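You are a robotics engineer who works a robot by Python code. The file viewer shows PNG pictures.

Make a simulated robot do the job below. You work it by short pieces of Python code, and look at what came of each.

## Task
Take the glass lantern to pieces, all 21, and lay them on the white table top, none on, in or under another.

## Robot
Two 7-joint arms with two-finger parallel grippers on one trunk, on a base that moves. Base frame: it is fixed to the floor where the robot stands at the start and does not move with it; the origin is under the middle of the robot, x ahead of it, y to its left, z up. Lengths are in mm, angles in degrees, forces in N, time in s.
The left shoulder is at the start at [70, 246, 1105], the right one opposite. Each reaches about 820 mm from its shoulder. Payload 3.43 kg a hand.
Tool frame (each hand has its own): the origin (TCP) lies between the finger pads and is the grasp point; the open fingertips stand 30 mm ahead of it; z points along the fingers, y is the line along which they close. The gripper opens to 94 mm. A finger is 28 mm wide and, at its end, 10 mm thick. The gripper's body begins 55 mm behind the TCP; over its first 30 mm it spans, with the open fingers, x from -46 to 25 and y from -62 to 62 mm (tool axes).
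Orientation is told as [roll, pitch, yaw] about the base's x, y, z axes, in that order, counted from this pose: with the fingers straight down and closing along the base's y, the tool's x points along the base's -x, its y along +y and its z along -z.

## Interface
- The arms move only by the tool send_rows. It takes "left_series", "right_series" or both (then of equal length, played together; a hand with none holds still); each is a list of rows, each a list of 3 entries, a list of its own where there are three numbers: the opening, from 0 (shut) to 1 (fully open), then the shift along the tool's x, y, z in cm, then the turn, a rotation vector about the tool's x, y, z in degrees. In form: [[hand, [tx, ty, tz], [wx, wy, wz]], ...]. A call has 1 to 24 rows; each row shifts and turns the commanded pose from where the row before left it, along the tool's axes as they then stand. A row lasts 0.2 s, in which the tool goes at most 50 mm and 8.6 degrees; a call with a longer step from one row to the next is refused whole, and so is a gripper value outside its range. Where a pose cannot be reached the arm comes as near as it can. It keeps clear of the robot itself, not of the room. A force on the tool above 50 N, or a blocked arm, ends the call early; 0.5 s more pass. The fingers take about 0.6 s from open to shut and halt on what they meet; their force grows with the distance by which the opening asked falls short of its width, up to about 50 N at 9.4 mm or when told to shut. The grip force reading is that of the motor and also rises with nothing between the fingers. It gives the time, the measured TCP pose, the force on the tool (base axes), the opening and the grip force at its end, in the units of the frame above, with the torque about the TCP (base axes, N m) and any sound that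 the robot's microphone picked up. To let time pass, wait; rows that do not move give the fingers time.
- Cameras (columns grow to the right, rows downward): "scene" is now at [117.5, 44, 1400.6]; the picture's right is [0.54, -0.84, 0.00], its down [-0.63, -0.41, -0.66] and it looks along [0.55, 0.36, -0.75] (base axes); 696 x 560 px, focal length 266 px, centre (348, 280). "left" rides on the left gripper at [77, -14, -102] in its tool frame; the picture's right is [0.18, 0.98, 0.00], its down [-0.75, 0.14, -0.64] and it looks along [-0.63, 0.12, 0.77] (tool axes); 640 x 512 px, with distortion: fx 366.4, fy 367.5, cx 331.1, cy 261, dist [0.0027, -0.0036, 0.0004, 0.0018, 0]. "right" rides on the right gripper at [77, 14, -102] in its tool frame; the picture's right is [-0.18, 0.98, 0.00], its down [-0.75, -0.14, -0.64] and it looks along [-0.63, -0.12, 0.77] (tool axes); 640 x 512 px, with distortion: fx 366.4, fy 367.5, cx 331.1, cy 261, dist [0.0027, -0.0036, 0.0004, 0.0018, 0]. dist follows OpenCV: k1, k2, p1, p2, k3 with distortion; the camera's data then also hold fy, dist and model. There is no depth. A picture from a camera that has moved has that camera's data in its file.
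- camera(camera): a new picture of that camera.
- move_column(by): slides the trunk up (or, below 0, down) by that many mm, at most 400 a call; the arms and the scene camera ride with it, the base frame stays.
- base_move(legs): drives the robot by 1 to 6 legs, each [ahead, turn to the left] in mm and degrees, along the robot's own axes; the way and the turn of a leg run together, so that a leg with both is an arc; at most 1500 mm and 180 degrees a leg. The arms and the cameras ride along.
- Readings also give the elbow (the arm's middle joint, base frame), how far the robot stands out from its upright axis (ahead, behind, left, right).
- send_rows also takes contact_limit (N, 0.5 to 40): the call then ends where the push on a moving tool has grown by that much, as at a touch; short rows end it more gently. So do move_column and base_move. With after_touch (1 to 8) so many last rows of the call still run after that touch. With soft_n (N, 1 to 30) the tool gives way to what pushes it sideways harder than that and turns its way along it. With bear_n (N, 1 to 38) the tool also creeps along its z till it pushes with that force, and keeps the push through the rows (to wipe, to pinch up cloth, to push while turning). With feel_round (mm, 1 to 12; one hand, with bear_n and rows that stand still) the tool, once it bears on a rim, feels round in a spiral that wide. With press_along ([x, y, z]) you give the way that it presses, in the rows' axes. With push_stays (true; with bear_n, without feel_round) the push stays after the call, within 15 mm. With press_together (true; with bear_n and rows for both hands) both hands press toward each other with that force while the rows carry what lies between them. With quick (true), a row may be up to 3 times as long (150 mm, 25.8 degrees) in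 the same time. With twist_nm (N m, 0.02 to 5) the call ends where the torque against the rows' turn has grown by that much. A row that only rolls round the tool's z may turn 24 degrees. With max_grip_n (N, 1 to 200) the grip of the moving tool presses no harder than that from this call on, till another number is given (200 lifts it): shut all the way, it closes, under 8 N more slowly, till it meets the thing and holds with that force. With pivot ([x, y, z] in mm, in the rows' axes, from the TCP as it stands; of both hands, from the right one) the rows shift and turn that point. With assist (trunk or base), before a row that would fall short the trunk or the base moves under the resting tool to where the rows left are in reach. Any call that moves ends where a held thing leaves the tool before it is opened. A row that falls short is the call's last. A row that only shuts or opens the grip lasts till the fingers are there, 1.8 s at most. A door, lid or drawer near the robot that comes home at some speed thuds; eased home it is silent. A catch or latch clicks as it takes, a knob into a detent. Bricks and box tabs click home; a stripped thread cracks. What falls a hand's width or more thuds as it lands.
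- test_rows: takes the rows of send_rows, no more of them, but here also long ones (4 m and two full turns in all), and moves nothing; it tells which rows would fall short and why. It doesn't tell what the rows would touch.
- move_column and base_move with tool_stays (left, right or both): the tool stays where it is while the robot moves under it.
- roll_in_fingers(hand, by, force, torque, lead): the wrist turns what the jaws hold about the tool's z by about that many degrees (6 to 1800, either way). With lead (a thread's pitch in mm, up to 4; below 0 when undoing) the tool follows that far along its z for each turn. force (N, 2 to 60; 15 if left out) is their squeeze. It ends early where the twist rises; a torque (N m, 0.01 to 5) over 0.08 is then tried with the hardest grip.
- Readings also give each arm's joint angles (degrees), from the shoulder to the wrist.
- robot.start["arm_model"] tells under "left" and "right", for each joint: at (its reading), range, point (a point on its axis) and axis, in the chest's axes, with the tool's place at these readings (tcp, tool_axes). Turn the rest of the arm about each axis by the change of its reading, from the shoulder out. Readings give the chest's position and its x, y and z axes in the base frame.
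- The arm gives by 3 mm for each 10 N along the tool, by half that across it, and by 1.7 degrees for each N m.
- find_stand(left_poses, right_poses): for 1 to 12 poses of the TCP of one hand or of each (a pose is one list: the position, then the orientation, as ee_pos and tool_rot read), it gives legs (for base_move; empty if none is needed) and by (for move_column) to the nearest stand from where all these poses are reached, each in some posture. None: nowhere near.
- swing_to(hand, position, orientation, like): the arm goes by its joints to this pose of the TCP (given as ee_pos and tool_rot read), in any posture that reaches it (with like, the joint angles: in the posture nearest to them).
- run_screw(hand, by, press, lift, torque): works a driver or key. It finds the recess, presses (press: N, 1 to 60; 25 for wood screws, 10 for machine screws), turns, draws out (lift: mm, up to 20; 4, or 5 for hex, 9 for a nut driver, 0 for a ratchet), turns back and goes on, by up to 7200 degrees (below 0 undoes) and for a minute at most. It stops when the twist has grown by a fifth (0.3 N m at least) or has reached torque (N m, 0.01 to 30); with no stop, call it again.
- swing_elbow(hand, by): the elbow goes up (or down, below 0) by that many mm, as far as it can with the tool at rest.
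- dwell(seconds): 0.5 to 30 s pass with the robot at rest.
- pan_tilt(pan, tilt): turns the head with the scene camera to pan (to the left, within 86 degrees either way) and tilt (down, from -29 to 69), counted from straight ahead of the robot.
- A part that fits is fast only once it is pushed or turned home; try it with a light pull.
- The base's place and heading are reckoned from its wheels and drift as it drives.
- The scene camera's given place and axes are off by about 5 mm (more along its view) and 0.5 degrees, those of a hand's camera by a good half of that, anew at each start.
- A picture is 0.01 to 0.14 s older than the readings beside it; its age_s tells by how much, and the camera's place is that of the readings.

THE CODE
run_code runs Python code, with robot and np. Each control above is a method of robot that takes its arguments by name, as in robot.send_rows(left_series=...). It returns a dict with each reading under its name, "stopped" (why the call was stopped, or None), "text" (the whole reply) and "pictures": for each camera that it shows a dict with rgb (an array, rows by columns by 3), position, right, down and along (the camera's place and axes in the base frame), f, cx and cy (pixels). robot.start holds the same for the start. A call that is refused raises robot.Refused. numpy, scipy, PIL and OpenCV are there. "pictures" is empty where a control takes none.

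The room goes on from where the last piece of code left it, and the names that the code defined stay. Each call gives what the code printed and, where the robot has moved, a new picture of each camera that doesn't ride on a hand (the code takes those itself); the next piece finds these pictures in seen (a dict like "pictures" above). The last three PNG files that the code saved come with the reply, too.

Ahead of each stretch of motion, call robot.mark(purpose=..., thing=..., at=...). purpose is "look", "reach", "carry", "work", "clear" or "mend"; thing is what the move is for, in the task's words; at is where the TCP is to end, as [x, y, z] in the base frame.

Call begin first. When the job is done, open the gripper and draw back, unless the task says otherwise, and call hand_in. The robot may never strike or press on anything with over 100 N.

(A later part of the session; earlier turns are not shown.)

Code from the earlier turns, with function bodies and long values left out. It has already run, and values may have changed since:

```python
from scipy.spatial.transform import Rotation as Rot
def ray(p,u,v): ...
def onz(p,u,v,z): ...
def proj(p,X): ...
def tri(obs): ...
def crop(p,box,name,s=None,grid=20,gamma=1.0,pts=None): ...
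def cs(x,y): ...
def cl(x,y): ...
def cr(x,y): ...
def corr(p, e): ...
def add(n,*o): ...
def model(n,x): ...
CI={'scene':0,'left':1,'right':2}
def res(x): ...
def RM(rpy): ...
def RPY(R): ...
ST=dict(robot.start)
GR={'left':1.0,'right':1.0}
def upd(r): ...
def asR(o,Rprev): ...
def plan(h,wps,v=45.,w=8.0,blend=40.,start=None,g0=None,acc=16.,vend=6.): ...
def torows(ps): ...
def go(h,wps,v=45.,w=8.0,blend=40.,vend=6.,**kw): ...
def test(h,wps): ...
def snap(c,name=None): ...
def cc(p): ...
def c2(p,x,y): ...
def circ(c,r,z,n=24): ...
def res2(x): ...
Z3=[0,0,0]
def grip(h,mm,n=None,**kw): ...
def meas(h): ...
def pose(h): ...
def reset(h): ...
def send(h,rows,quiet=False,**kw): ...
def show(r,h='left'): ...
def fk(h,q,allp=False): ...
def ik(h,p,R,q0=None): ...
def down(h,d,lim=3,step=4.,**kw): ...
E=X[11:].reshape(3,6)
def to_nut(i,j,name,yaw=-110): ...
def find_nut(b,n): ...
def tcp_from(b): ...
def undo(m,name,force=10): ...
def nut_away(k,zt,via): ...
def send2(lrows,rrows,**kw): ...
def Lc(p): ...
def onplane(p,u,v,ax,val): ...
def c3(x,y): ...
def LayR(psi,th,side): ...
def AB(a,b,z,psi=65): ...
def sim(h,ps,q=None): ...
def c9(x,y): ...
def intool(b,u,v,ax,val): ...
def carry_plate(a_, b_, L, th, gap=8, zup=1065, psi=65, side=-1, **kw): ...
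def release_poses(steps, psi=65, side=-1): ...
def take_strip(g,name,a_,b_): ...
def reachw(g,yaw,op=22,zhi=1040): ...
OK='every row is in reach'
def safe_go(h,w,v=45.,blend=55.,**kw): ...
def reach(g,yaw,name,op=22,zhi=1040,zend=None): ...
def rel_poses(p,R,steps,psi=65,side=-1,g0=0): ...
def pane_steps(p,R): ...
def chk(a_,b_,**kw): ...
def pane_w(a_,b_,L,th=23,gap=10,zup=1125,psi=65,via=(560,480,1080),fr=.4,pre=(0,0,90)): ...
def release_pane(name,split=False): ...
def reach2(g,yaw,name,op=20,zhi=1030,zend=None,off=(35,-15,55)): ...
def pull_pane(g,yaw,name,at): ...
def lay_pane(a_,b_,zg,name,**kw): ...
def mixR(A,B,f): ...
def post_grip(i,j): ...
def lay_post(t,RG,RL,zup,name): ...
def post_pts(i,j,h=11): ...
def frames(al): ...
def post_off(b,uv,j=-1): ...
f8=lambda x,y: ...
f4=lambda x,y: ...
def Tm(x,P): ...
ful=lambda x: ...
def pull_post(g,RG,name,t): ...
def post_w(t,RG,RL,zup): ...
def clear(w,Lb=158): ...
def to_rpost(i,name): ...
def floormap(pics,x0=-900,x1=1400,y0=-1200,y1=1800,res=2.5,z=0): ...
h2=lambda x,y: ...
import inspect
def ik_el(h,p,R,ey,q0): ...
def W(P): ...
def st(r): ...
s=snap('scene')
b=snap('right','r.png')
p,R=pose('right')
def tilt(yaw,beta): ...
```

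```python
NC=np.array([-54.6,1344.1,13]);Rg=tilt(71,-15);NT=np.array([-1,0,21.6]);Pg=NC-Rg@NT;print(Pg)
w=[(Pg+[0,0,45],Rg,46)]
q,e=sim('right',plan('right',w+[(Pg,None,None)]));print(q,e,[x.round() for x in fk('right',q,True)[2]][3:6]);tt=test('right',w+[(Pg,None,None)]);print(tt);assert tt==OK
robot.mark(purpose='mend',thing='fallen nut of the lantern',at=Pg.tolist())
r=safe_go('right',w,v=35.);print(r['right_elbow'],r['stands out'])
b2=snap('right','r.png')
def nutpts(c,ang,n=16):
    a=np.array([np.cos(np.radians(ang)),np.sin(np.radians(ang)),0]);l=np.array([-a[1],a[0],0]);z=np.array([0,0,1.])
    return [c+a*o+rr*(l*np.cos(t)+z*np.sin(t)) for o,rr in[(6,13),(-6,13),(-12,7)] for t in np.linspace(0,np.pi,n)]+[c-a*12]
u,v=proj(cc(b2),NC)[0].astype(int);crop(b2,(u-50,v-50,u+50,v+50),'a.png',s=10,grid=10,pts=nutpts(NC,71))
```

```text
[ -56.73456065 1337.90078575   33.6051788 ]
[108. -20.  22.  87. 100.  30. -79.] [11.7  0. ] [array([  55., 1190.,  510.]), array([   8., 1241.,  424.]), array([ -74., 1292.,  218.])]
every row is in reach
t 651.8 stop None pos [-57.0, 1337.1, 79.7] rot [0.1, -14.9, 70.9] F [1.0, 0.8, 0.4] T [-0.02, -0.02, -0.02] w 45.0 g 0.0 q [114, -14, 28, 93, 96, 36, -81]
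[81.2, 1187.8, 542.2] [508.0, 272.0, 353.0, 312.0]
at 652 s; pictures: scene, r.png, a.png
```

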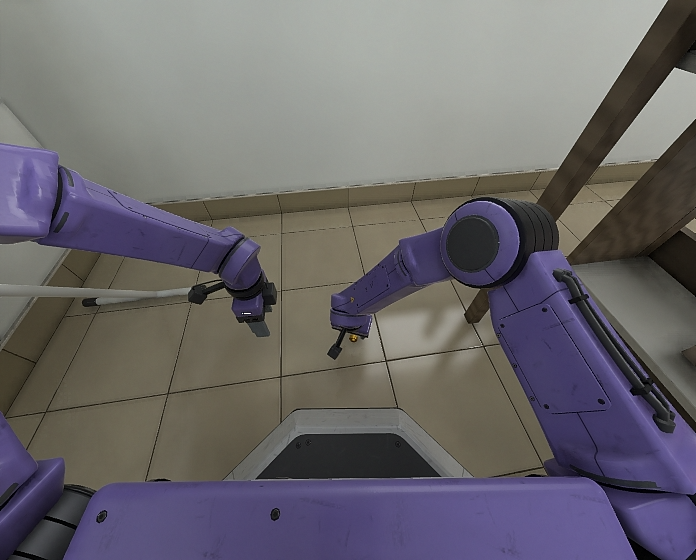

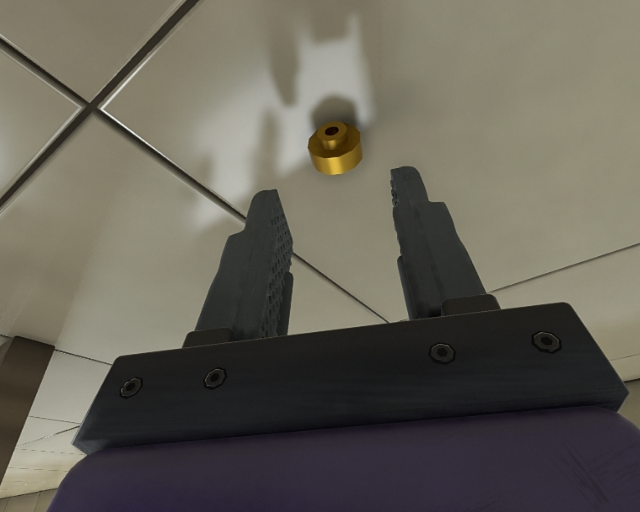

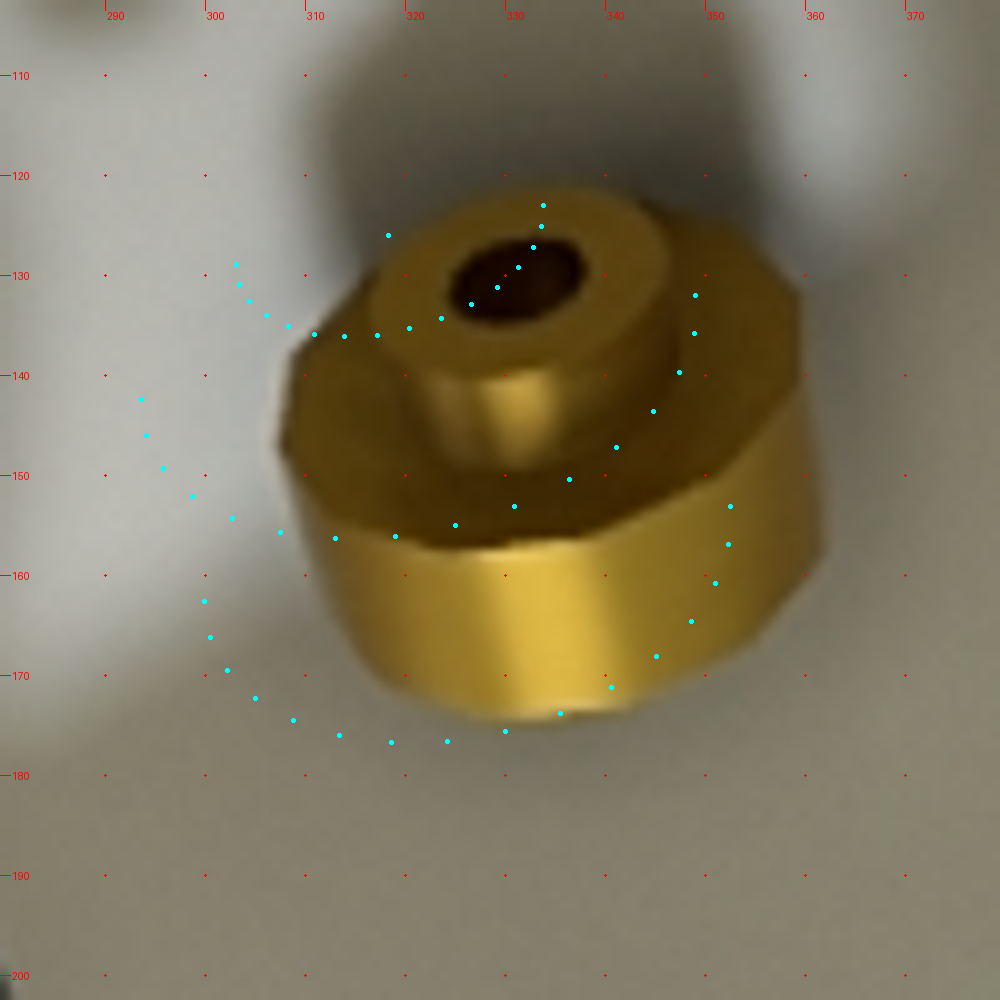

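```python
p,R=pose('right');print(p,RPY(R))
b3=snap('right')
for bb in (b2,b3):
    q=cc(bb);print('cam in tool',(R.T@(np.array(bb['position'])-p)).round(1),(R.T@bb['along']).round(3),bb.get('age_s'))
    print('hole',onz(q,331.2,130.6,12.3).round(1),'top edge near',onz(q,333,156.8,24.6).round(1),'far',onz(q,336,174,24.6).round(1),'LR',onz(q,308,142,12.3).round(1),onz(q,359.3,136,12.3).round(1))
    for uv in [(275,190),(293,240),(391,169)]:
        o,d=ray(q,*uv);o=R.T@(o-p);d=R.T@d;print('   tip',(o+d*(30-o[2])/d[2]).round(1))
print(tri([(cc(b),397,146.2),(cc(b3),331.2,130.6)]))
crop(b3,(u-50,v-50,u+50,v+50),'a.png',s=10,grid=10,pts=nutpts(NC,71))
```

```text
[ -56.86728032 1337.50039287   79.1525894 ] [ 5.00284063e-02 -1.49500211e+01  7.09499716e+01]
cam in tool [  78.7   16.2 -101.3] [-0.631 -0.117  0.767] 0.046
hole [ -60.9 1333.8   12.3] top edge near [ -58.7 1338.    24.6] far [ -55.1 1347.4   24.6] LR [ -48.7 1333.5   12.3] [ -70.5 1343.1   12.3]
   tip [ 14.7 -21.9  30. ]
   tip [-10.8 -21.   30. ]
   tip [15.  24.7 30. ]
cam in tool [  78.7   16.2 -101.3] [-0.631 -0.117  0.767] 0.046
hole [ -60.9 1333.8   12.3] top edge near [ -58.7 1338.    24.6] far [ -55.1 1347.4   24.6] LR [ -48.7 1333.5   12.3] [ -70.5 1343.1   12.3]
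   tip [ 14.7 -21.9  30. ]
   tip [-10.8 -21.   30. ]
   tip [15.  24.7 30. ]
(array([ -58.4, 1338.7,    4.3]), [0.2, 0.2])
at 652 s; pictures: a.png
```

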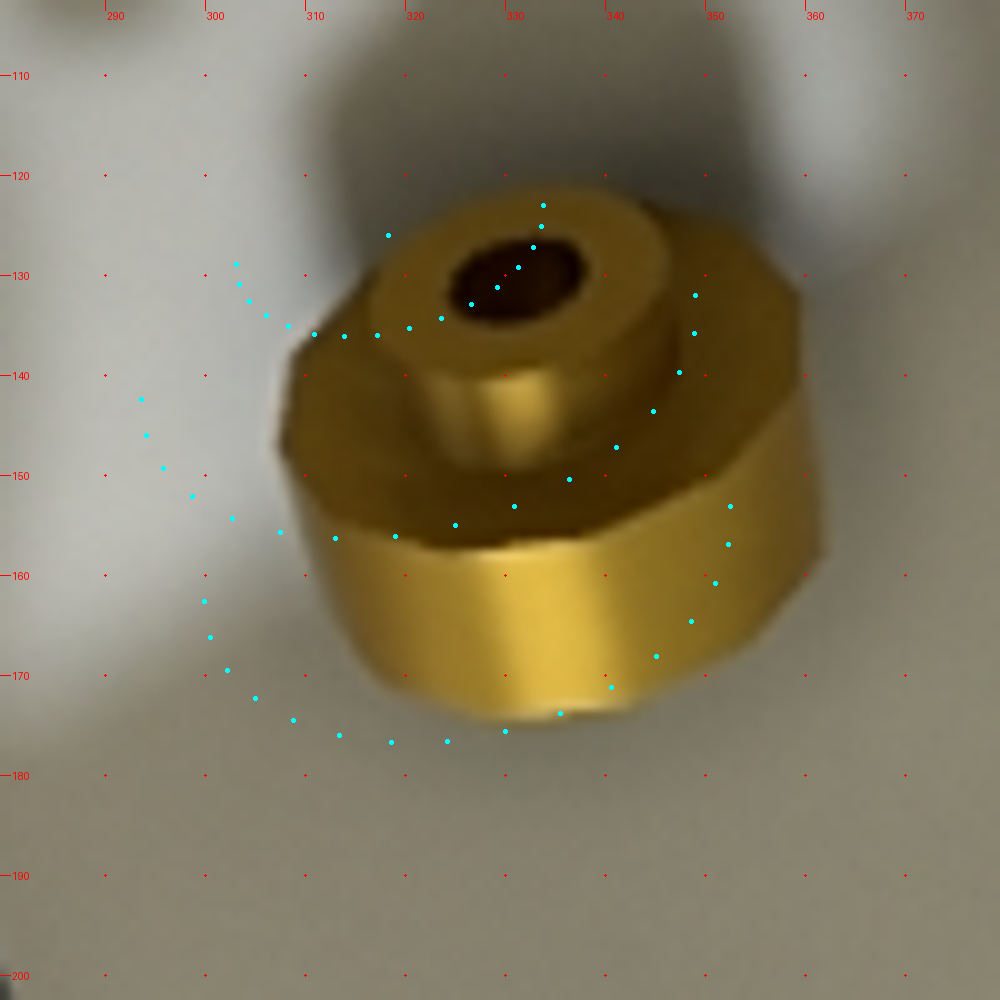

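```python
def tied(bb,p,R):
    d=dict(bb);d['position']=p+R@np.array([77,14,-102.]);return cc(d)
p1,R1=np.array([-15.1,1277.0,219.5]),RM([0,0,87.6]);print((R1.T@(np.array(b['position'])-p1)).round(1))
q1=tied(b,p1,R1);q2=tied(b3,p,R)
print(tri([(q1,397,146.2),(q2,331.2,130.6)]),onz(q1,397,146.2,12.5).round(1))
q=q2
print('hole',onz(q,331.2,130.6,12.5).round(1),'top edge near',onz(q,333,156.8,25).round(1),'far',onz(q,336,174,25).round(1),'LR',onz(q,307.4,146,15).round(1),onz(q,359.3,132,10).round(1))
for uv in [(275,190),(293,240),(391,169)]:
    o,d=ray(q,*uv);o=R.T@(o-p);d=R.T@d;print('   tip',(o+d*(30-o[2])/d[2]).round(1))
NC=np.array([-55.3,1343.7,12.5])
crop(q2,(u-50,v-50,u+50,v+50),'a.png',s=10,grid=10,pts=nutpts(NC,69))
```

```text
[  77.6   14.7 -101.4]
(array([ -57.2, 1336.9,    9.7]), [0.0, 0.0]) [ -57.  1335.7   12.5]
hole [ -58.1 1335.1   12.5] top edge near [ -56.  1339.2   25. ] far [ -52.3 1348.6   25. ] LR [ -45.4 1334.8   15. ] [ -68.2 1344.2   10. ]
   tip [ 12.7 -24.2  30. ]
   tip [-13.  -23.4  30. ]
   tip [13.  22.6 30. ]
at 652 s; pictures: a.png
```

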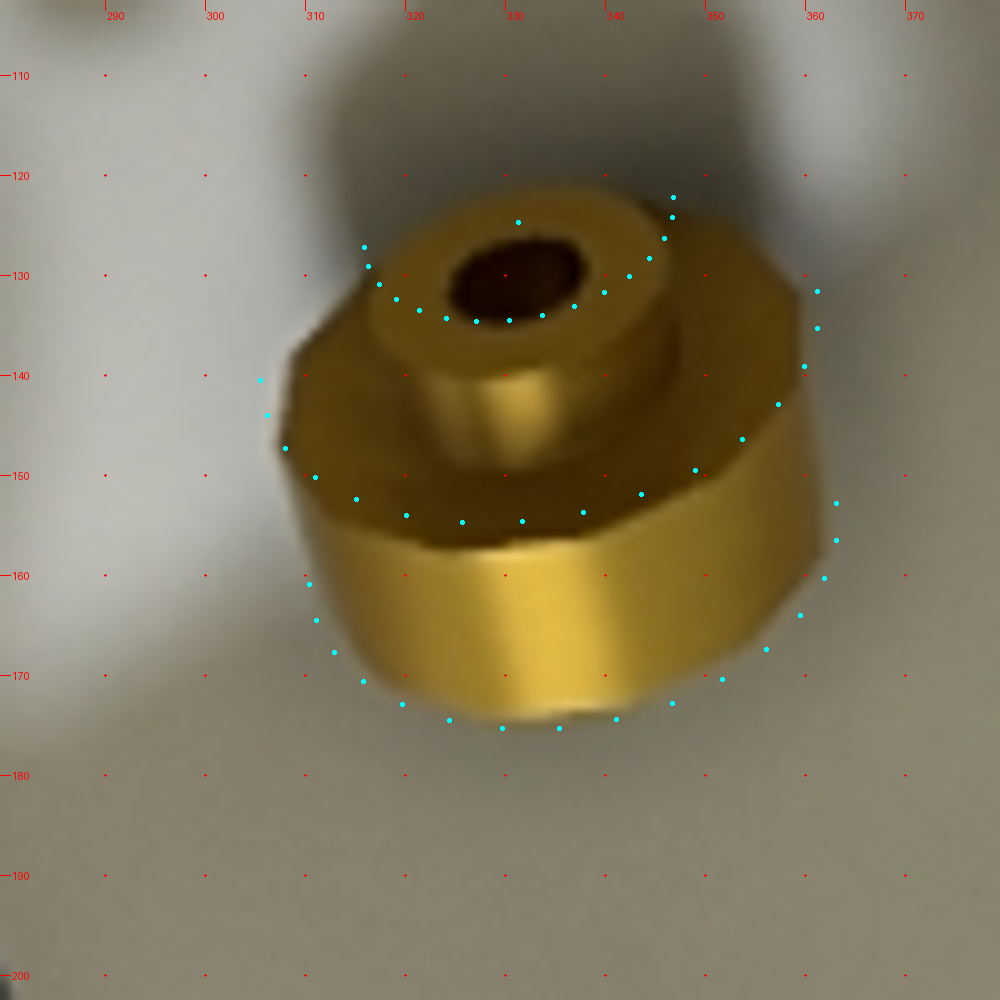

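```python
NC=np.array([-54.9,1344.3,12.4]);Rg=tilt(70,-15);Pg=NC-Rg@NT;print(Pg)
robot.mark(purpose='mend',thing='fallen nut of the lantern',at=Pg.tolist())
r=go('right',[(Pg+[0,0,7],Rg,38)],v=20.);assert not r['stopped']
r=down('right',pose('right')[0][2]-Pg[2],lim=3,step=2.5)
if r['stopped']: send('right',[[GR['right'],(pose('right')[1].T@[0,0,.1]).tolist(),Z3]])
r=grip('right',18.5)
b4=snap('right','r.png')
```

```text
[ -57.14242675 1338.13898314   33.0051788 ]
t 653.0 stop None pos [-57.0, 1338.8, 42.0] rot [0.0, -14.8, 70.1] F [-0.5, 0.6, 1.5] T [0.0, 0.03, -0.01] w 38.9 g 0.1 q [105, -11, 30, 88, 85, 41, -78]
t 654.1 stop None pos [-58.4, 1337.1, 32.3] rot [0.0, -14.9, 70.1] F [0.6, -1.0, -0.6] T [0.0, 0.01, 0.02] w 38.9 g 0.1 q [103, -11, 30, 87, 84, 40, -78]
t 654.9 stop None pos [-58.3, 1337.1, 32.3] rot [0.0, -14.9, 70.1] F [0.6, 0.2, 0.9] T [-0.01, 0.01, 0.03] w 23.5 g 25.1 q [103, -11, 30, 87, 84, 40, -78]
    ['right_mean force: [0.23, -0.08, 0.65]']
at 655 s; pictures: scene, r.png
```

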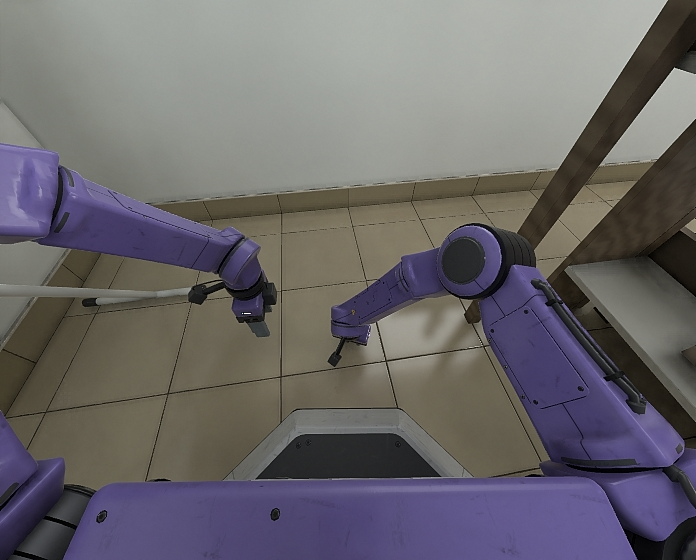

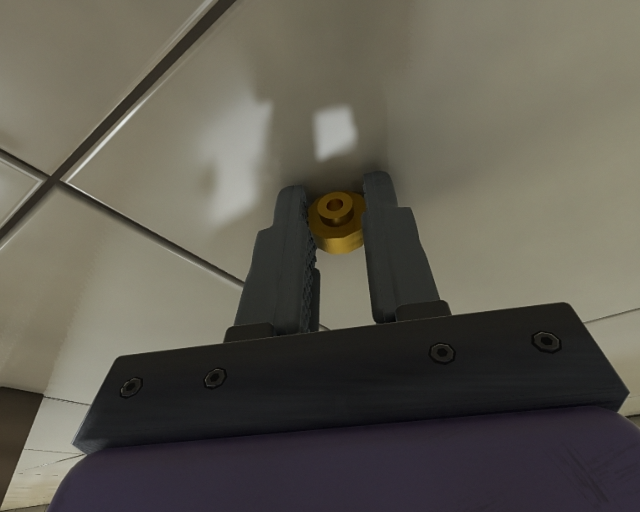

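```python
s=snap('scene');c=cc(s)
print('board foot end',onz(c,84,302,12).round(),'table leg',onz(c,470,323,0).round())
bl=snap('left','l.png')
crop(s,(0,0,696,560),'s.png',s=2,grid=0,pts=[[-906,1535,12],[-530,1572,0],[344,1387,0],[-1003,1915,0],[-1003,1915,400]])
print(ST['stands out'],ST['left_elbow'],ST['right_elbow'])
```

```text
board foot end [-936. 1518.   12.] table leg [ 316. 1381.    0.]
[509.0, 272.0, 353.0, 310.0] [-376.4, 1109.0, 685.8] [92.9, 1203.4, 493.0]
at 655 s; pictures: l.png, s.png
```

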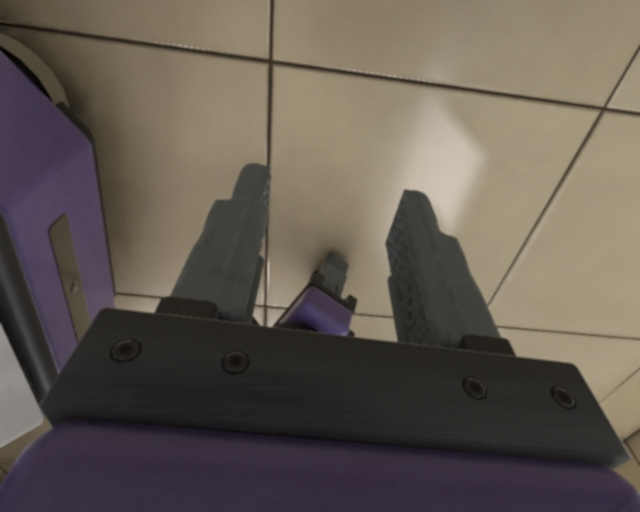

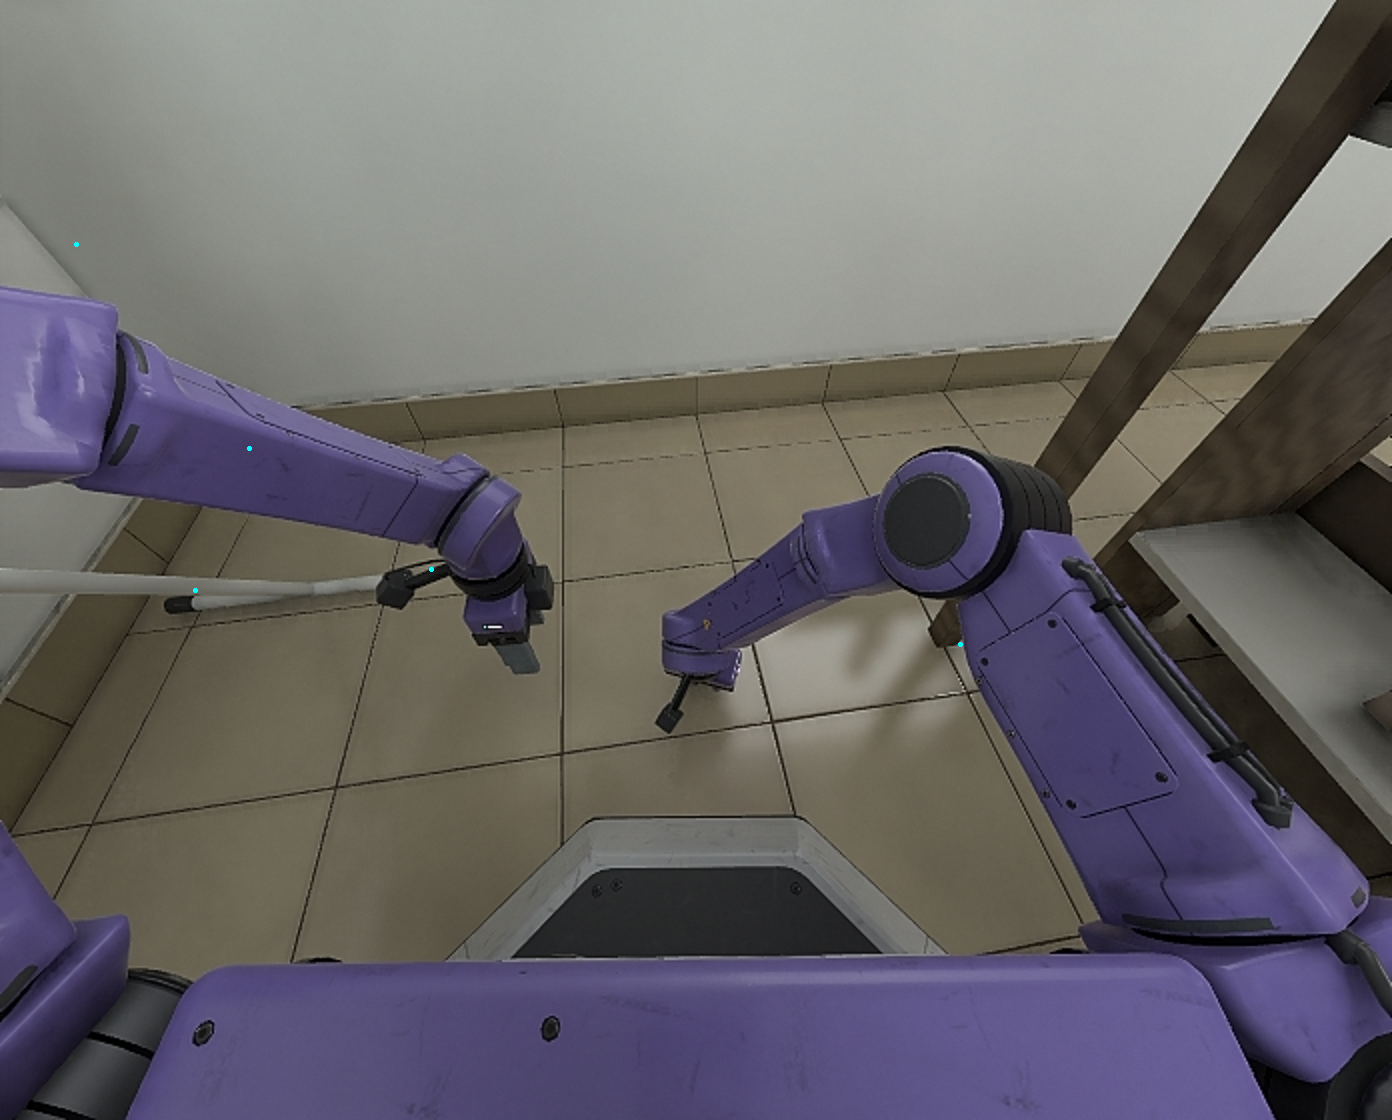

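```python
robot.mark(purpose='mend',thing='fallen nut of the lantern',at=[-58,1337,683])
r=st(robot.move_column(by=400));assert not r['stopped'] and r['right_width']>22
r=st(robot.move_column(by=250));assert not r['stopped']
upd(robot.pan_tilt(pan=-80,tilt=45))
s=snap('scene');crop(s,(0,0,696,560),'s.png',s=2,grid=0);b5=snap('right','r.png')
```

```text
t 660.4 stop None base [-94.3, 860.0, 87.3] out [510.0, 272.0, 353.0, 310.0] trunk [-433.0, 407.0] None
   left [-266.1, 1295.9, 639.4] [0.2, 0.1, 2.5] el [-378.1, 1114.9, 1087.6] [150.0, 11.0, 15.0, 121.0, 140.0, 41.0, 117.0] w 51.7 g 0.0 F [0.1, 0.1, -0.1]
   right [-59.0, 1338.3, 431.5] [0.0, -14.9, 70.1] el [92.9, 1199.6, 891.5] [103.0, -12.0, 30.0, 86.0, 85.0, 40.0, -78.0] w 23.5 g 25.6 F [-0.6, -0.9, -0.4]
t 664.0 stop None base [-94.3, 860.0, 87.3] out [510.0, 272.0, 353.0, 310.0] trunk [-683.0, 157.0] None
   left [-265.3, 1296.9, 888.6] [0.1, 0.1, 2.5] el [-376.4, 1111.4, 1335.9] [150.0, 10.0, 15.0, 121.0, 140.0, 41.0, 117.0] w 51.7 g 0.2 F [0.3, 0.4, 0.0]
   right [-56.9, 1339.1, 681.2] [0.0, -14.9, 70.1] el [92.1, 1200.4, 1143.8] [103.0, -12.0, 30.0, 87.0, 85.0, 40.0, -78.0] w 23.5 g 25.4 F [-0.3, 0.3, 0.2]
at 666 s; pictures: scene, s.png, r.png
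```

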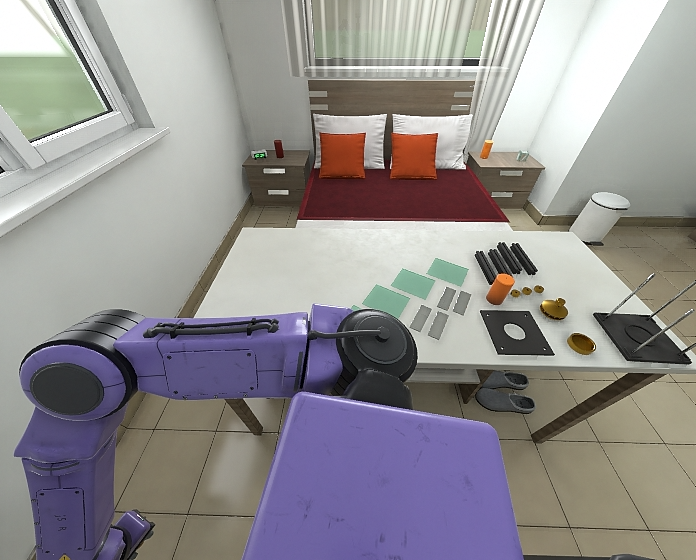

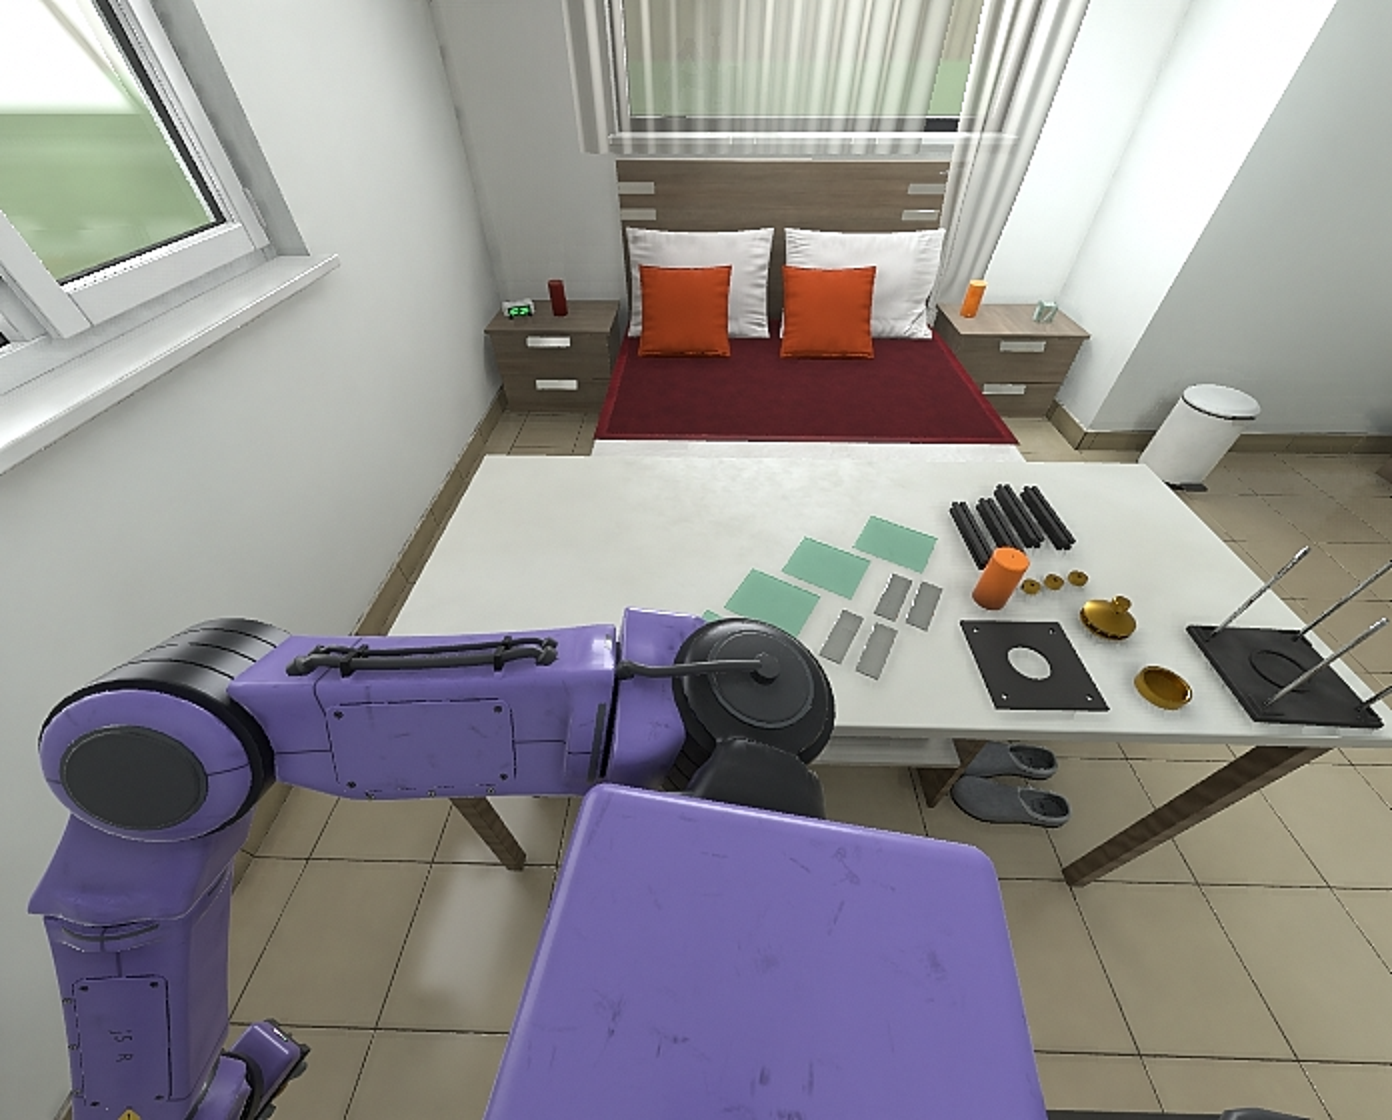

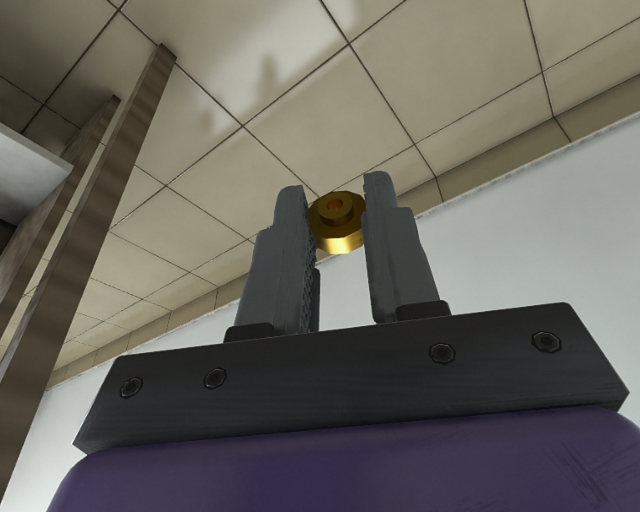

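```python
c=cc(s)
for nm,(u,v) in dict(farL=(484,456),left=(392,630),farR=(1139,464),near=(900,726),pane4=(706,611),pane3=(725,607),pane3b=(754,570)).items():print(nm,onz(c,u/2,v/2,780).round())
p0,R0_=pose('right')
def path(N,yaw,beta=55):
    Rq=tilt(yaw,beta);zc=(Rq@np.array([-13.5,0,30]))[2]
    Pq=np.array([N[0],N[1],0.])-Rq@NT;Pq[2]=780-zc
    f=lambda t:70+(yaw-70)*t
    return [([40,1350,850],tilt(f(.35),0),None),([230,1330,900],tilt(f(.72),12),None),(Pq+[0,0,75],Rq,None),(Pq+[0,0,14],Rq,None)],Pq,Rq
for N in [(520,1260),(580,1280)]:
  for yaw in [-60,-80,-100,-130]:
    w,Pq,Rq=path(N,yaw);ps=plan('right',w,blend=70.);q,e=sim('right',ps);pts=fk('right',q,True)[2]
    k=int(np.ceil((len(ps)-1)/23));tp=ps[::k]+([ps[-1]] if (len(ps)-1)%k else [])
    print(N,yaw,len(ps),q,e,'el',pts[3].round(),'wr',pts[5].round(),robot.test_rows(right_series=torows(tp))['text'][:200])
```

```text
farL [ 858. 1476.  780.]
left [ 409. 1427.  780.]
farR [993. 148. 780.]
near [346. 709. 780.]
pane4 [502. 973. 780.]
pane3 [514. 945. 780.]
pane3b [598. 905. 780.]
(520, 1260) -60 25 [ 167.   86.  -30.   63.  161.   72. -129.] [39.4 48.2] el [ 445.  936. 1102.] wr [ 641. 1139.  921.] every row is in reach
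(520, 1260) -80 27 [ 167.   84.  -28.   68.  161.   55. -105.] [47.3 88.8] el [ 444.  939. 1113.] wr [ 620. 1161.  933.] every row is in reach
(520, 1260) -100 29 [162.  55. -51. 109. 120. -41.  21.] [83.5 17.7] el [ 407.  975. 1237.] wr [ 491. 1088.  932.] every row is in reach
(520, 1260) -130 33 [159.  55. -39. 119. -20.  50. 141.] [33.1  0. ] el [ 405.  987. 1235.] wr [ 410. 1125.  929.] every row is in reach
(580, 1280) -60 26 [ 167.   89.  -25.   56.  159.   71. -128.] [27.1 21.6] el [ 444.  934. 1089.] wr [ 666. 1131.  933.] every row is in reach
(580, 1280) -80 28 [ 167.   90.  -23.   58.  161.   58. -110.] [38.1 57.3] el [ 444.  934. 1085.] wr [ 656. 1142.  928.] every row is in reach
(580, 1280) -100 29 [156.  59. -45.  94. 105. -38.  37.] [94.2 32.2] el [ 416.  984. 1214.] wr [ 549. 1114.  935.] every row is in reach
(580, 1280) -130 33 [161.  61. -38. 106. -18.  38. 141.] [36.  0.] el [ 418.  973. 1213.] wr [ 468. 1149.  931.] every row is in reach
at 666 s; pictures: scene
```

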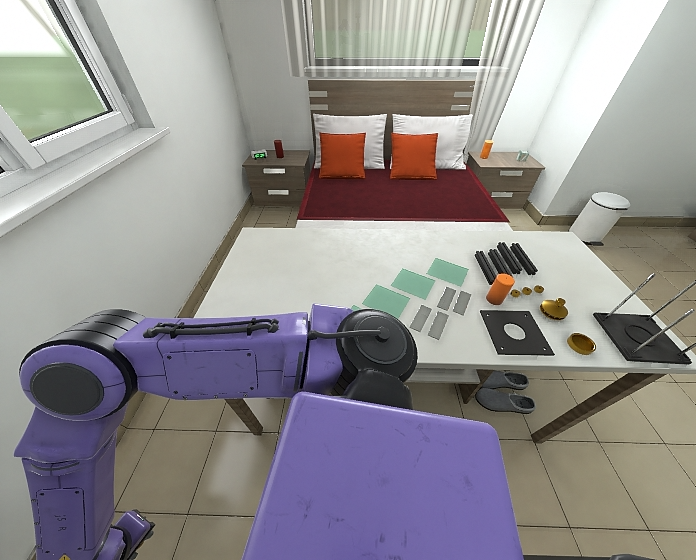

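```python
w,Pq,Rq=path((500,1240),-125)
qe,e=ik('right',Pq+[0,0,70],Rq,[155,55,-30,119,-10,50,125]);print(qe.round(),e,ik('right',Pq,Rq,qe)[0].round())
q0=np.array(ST['right_joint angles']);qm=(q0+qe)/2+np.array([22,-14,0,14,0,0,0])
KP=[]
for t in np.linspace(0,1,11):
    q=(1-t)**2*q0+2*t*(1-t)*qm+t*t*qe;p,R,pts=fk('right',q,True);KP.append((p,R,None))
    print(q.round(),p.round(),R[:,2].round(2),'el',pts[3].round(),'wr',pts[5].round(),'cam',(p+R@[77,14,-102]).round())
w=KP[1:-1]+[(Pq+[0,0,65],Rq,None),(Pq+[0,0,30],Rq,None)]
ps=plan('right',w,blend=60.);print(len(ps),sim('right',ps))
k=2;tp=ps[::k]+([ps[-1]] if (len(ps)-1)%k else []);print(robot.test_rows(right_series=torows(tp+[(Pq,Rq,GR['right'])]))['text'])
```

```text
[167.  41. -48. 129. -29.  46. 154.] 0.0043428034812796916 [157.  54. -42. 122. -33.  54. 147.]
[103. -11.  30.  87.  85.  40. -78.] [ -58. 1338.  683.] [ 0.09  0.24 -0.97] el [  94. 1204. 1143.] wr [ -75. 1292.  867.] cam [-106. 1248.  762.]
[114.  -9.  22.  93.  73.  41. -55.] [  33. 1397.  737.] [ 0.23  0.42 -0.87] el [ 110. 1195. 1192.] wr [ -12. 1317.  904.] cam [ -42. 1307.  790.]
[123.  -5.  14. 100.  62.  41. -31.] [ 121. 1437.  803.] [ 0.35  0.56 -0.75] el [ 130. 1179. 1236.] wr [  55. 1331.  946.] cam [  25. 1358.  835.]
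[132.  -2.   7. 105.  51.  42.  -8.] [ 205. 1454.  868.] [ 0.44  0.64 -0.63] el [ 152. 1158. 1273.] wr [ 122. 1332.  988.] cam [  95. 1392.  890.]
[139.   3.  -1. 110.  39.  42.  15.] [ 282. 1450.  925.] [ 0.5   0.68 -0.53] el [ 177. 1132. 1303.] wr [ 186. 1320. 1025.] cam [ 163. 1407.  949.]
[146.   8.  -9. 115.  28.  43.  38.] [ 350. 1428.  965.] [ 0.55  0.7  -0.46] el [ 204. 1104. 1324.] wr [ 245. 1295. 1052.] cam [ 230. 1401. 1002.]
[152.  13. -17. 119.  16.  43.  61.] [ 407. 1395.  985.] [ 0.58  0.7  -0.42] el [ 234. 1075. 1337.] wr [ 297. 1262. 1065.] cam [ 293. 1377. 1043.]
[157.  19. -24. 122.   5.  44.  85.] [ 450. 1355.  984.] [ 0.59  0.69 -0.42] el [ 266. 1047. 1341.] wr [ 339. 1223. 1065.] cam [ 352. 1340. 1065.]
[161.  26. -32. 125.  -6.  44. 108.] [ 480. 1312.  964.] [ 0.57  0.69 -0.45] el [ 298. 1021. 1335.] wr [ 371. 1182. 1050.] cam [ 404. 1294. 1066.]
[165.  33. -40. 127. -18.  45. 131.] [ 494. 1269.  927.] [ 0.53  0.68 -0.5 ] el [ 330.  998. 1321.] wr [ 392. 1140. 1023.] cam [ 448. 1241. 1044.]
[167.  41. -48. 129. -29.  46. 154.] [ 490. 1226.  878.] [ 0.47  0.67 -0.57] el [ 361.  979. 1299.] wr [ 401. 1099.  987.] cam [ 479. 1186. 1000.]
31 (array([164.,  50., -46., 125., -30.,  50., 148.]), array([18.5,  0. ]))
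every row is in reach
at 666 s; pictures: scene
```

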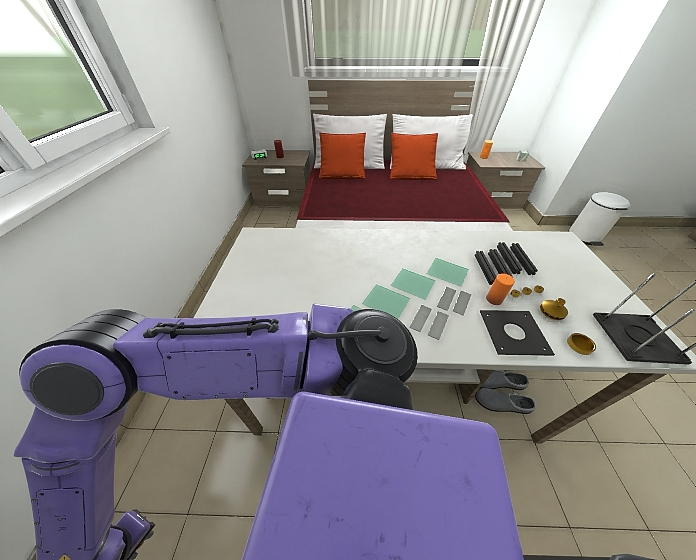

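```python
robot.mark(purpose='carry',thing='last nut of the lantern',at=Pq.tolist())
w=KP[1:-1]+[(Pq+[0,0,65],Rq,None),(Pq+[0,0,18],Rq,None)]
r=go('right',w,blend=60.);print(r['right_elbow'],Pq)
b6=snap('right','r.png');bl=snap('left','l.png')
```

```text
t 673.1 stop None pos [490.1, 1223.7, 826.4] rot [0.1, 54.9, -125.0] F [-0.2, -0.1, -0.8] T [0.01, 0.03, 0.01] w 23.5 g 25.2 q [157, 48, -43, 125, -33, 53, 152]
[386.3, 1002.2, 1259.7] [ 490.18030962 1225.97602876  808.26584569]
at 673 s; pictures: scene, r.png, l.png
```

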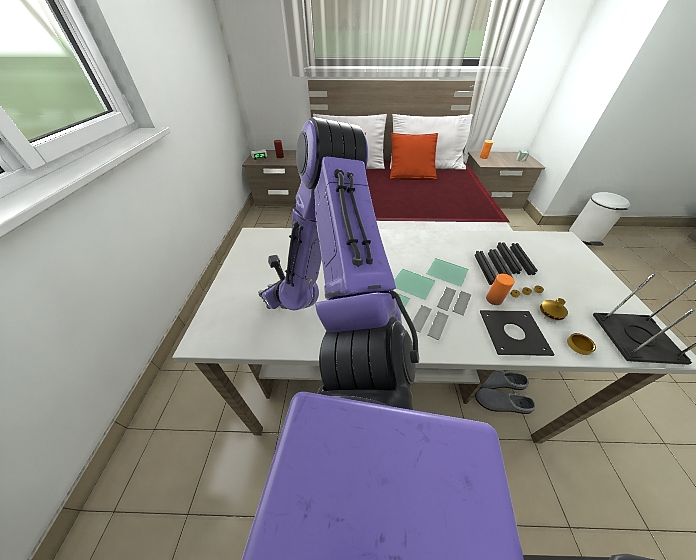

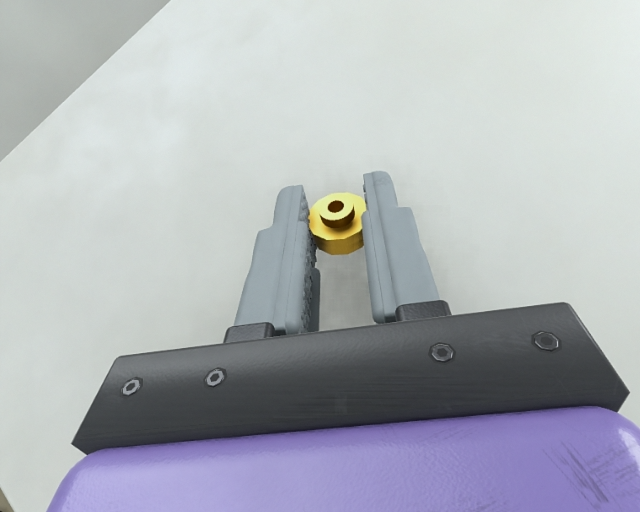

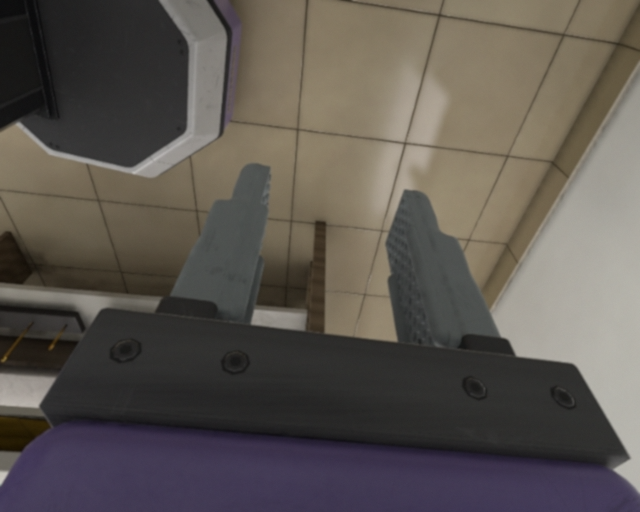

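```python
robot.mark(purpose='carry',thing='last nut of the lantern',at=Pq.tolist())
p,R=pose('right');dn=lambda d:[GR['right'],(R.T@np.array([0,0,-d])/10).tolist(),Z3]
r=send('right',[dn(d) for d in [4.5,4.5,3,2,1.5,1.5,1.5,1.5,1]],contact_limit=2.5)
b7=snap('right','r.png')
```

```text
t 675.4 stop stopped in row 9 (right hand): the force on the tool changed by as much as was asked; the commanded pose now lies on the row's line, as far along as the tool got pos [489.2, 1223.0, 809.6] rot [-0.3, 55.3, -125.1] F [-0.4, -0.2, 0.4] T [-0.03, 0.05, 0.0] w 23.5 g 25.1 q [155, 52, -42, 122, -34, 55, 150]
    ["stopped in row 9 (right hand): the force on the tool changed by as much as was asked; the commanded pose now lies on the row's line, as far along as the tool got"]
at 675 s; pictures: scene, r.png
```

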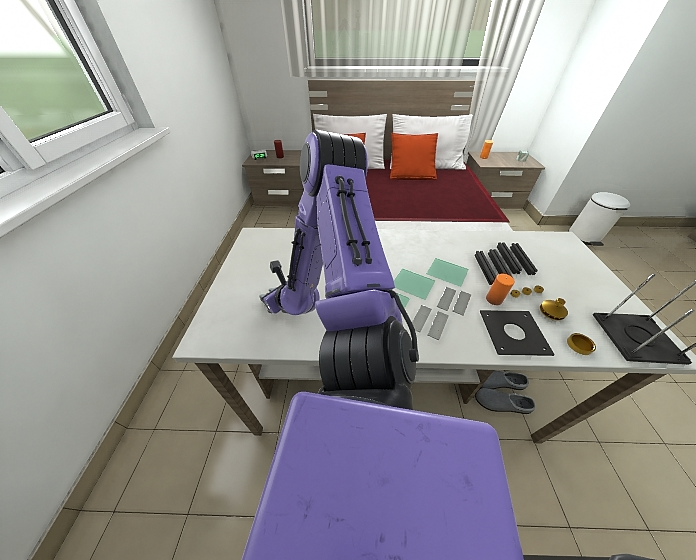

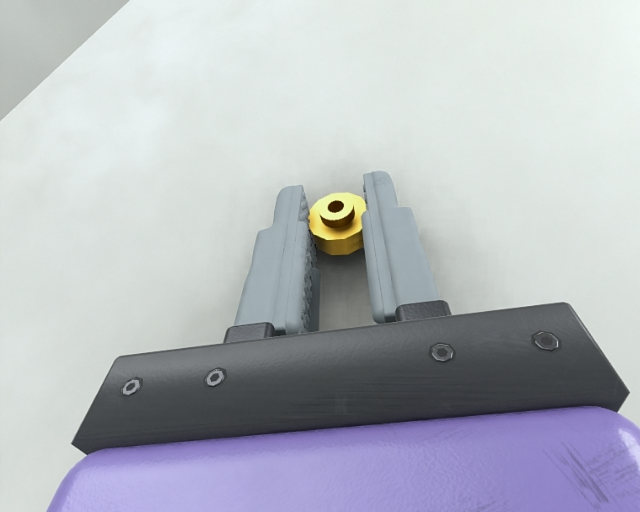

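```python
robot.mark(purpose='clear',thing='last nut of the lantern',at=pose('right')[0].tolist())
r=send('right',[[27/94,Z3,Z3],[38/94,Z3,Z3]])
b8=snap('right','r.png')
```

```text
t 676.2 stop None pos [489.2, 1223.0, 809.7] rot [-0.2, 55.3, -125.1] F [0.9, -0.6, 1.3] T [0.0, -0.02, -0.02] w 37.9 g 0.1 q [155, 52, -42, 122, -34, 55, 150]
    ['right_mean force: [-0.39, 0.1, 0.81]']
at 676 s; pictures: scene, r.png
```

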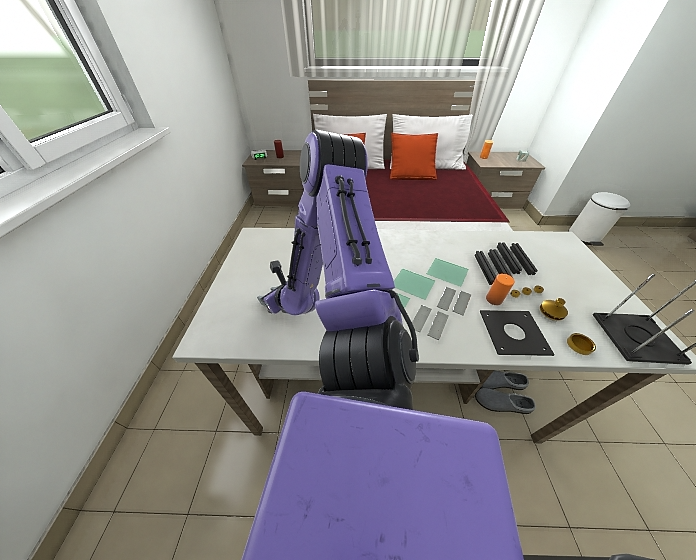

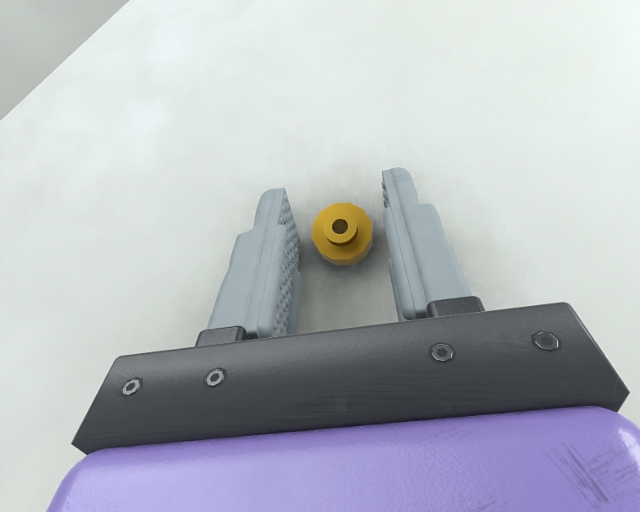

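```python
p,R=pose('right')
w=[(p+[-8,-8,60],None,70),([300,1330,960],tilt(-95,50),94)]
ps=plan('right',w,blend=45.);q,e=sim('right',ps);print(q,e,[x.round() for x in fk('right',q,True)[2]][3:6])
assert e[0]<15 and e[1]<1
robot.mark(purpose='clear',thing='last nut of the lantern',at=[300,1330,960])
r=safe_go('right',w,blend=45.)
s=snap('scene');crop(s,(170,210,696,390),'s.png',s=3,grid=0);b9=snap('right','r.png')
```

```text
[167.  19. -21. 135. -28.  26. 169.] [5.9 4.2] [array([ 262., 1005., 1360.]), array([ 280., 1078., 1279.]), array([ 287., 1186., 1079.])]
Traceback (most recent call last):
  File "code114", line 4, in <module>
    assert e[0]<15 and e[1]<1
           ^^^^^^^^^^^^^^^^^^
AssertionError
at 676 s; pictures: none, as the robot has not moved
```

```python
w=[(p+[0,0,65],None,70),(KP[8][0],KP[8][1],94),(KP[6][0],KP[6][1],94)]
ps=plan('right',w,blend=60.);q,e=sim('right',ps);print(q,e);assert e[1]<1
robot.mark(purpose='clear',thing='last nut of the lantern',at=KP[6][0].tolist())
r=safe_go('right',w,blend=60.)
s=snap('scene');crop(s,(170,210,696,390),'s.png',s=3,grid=0);b9=snap('right','r.png');crop(s,(350,230,696,380),'t.png',s=4,grid=0)
```

```text
[137. -19. -34. 119.  -6.  33. 121.] [6.3 0. ]
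t 679.9 stop None pos [406.8, 1396.7, 984.4] rot [65.0, 1.2, -40.3] F [-1.1, 0.1, 0.4] T [-0.01, -0.03, 0.03] w 94.4 g 0.0 q [140, -14, -30, 118, 0, 33, 110]
at 680 s; pictures: scene, s.png, r.png, t.png
```

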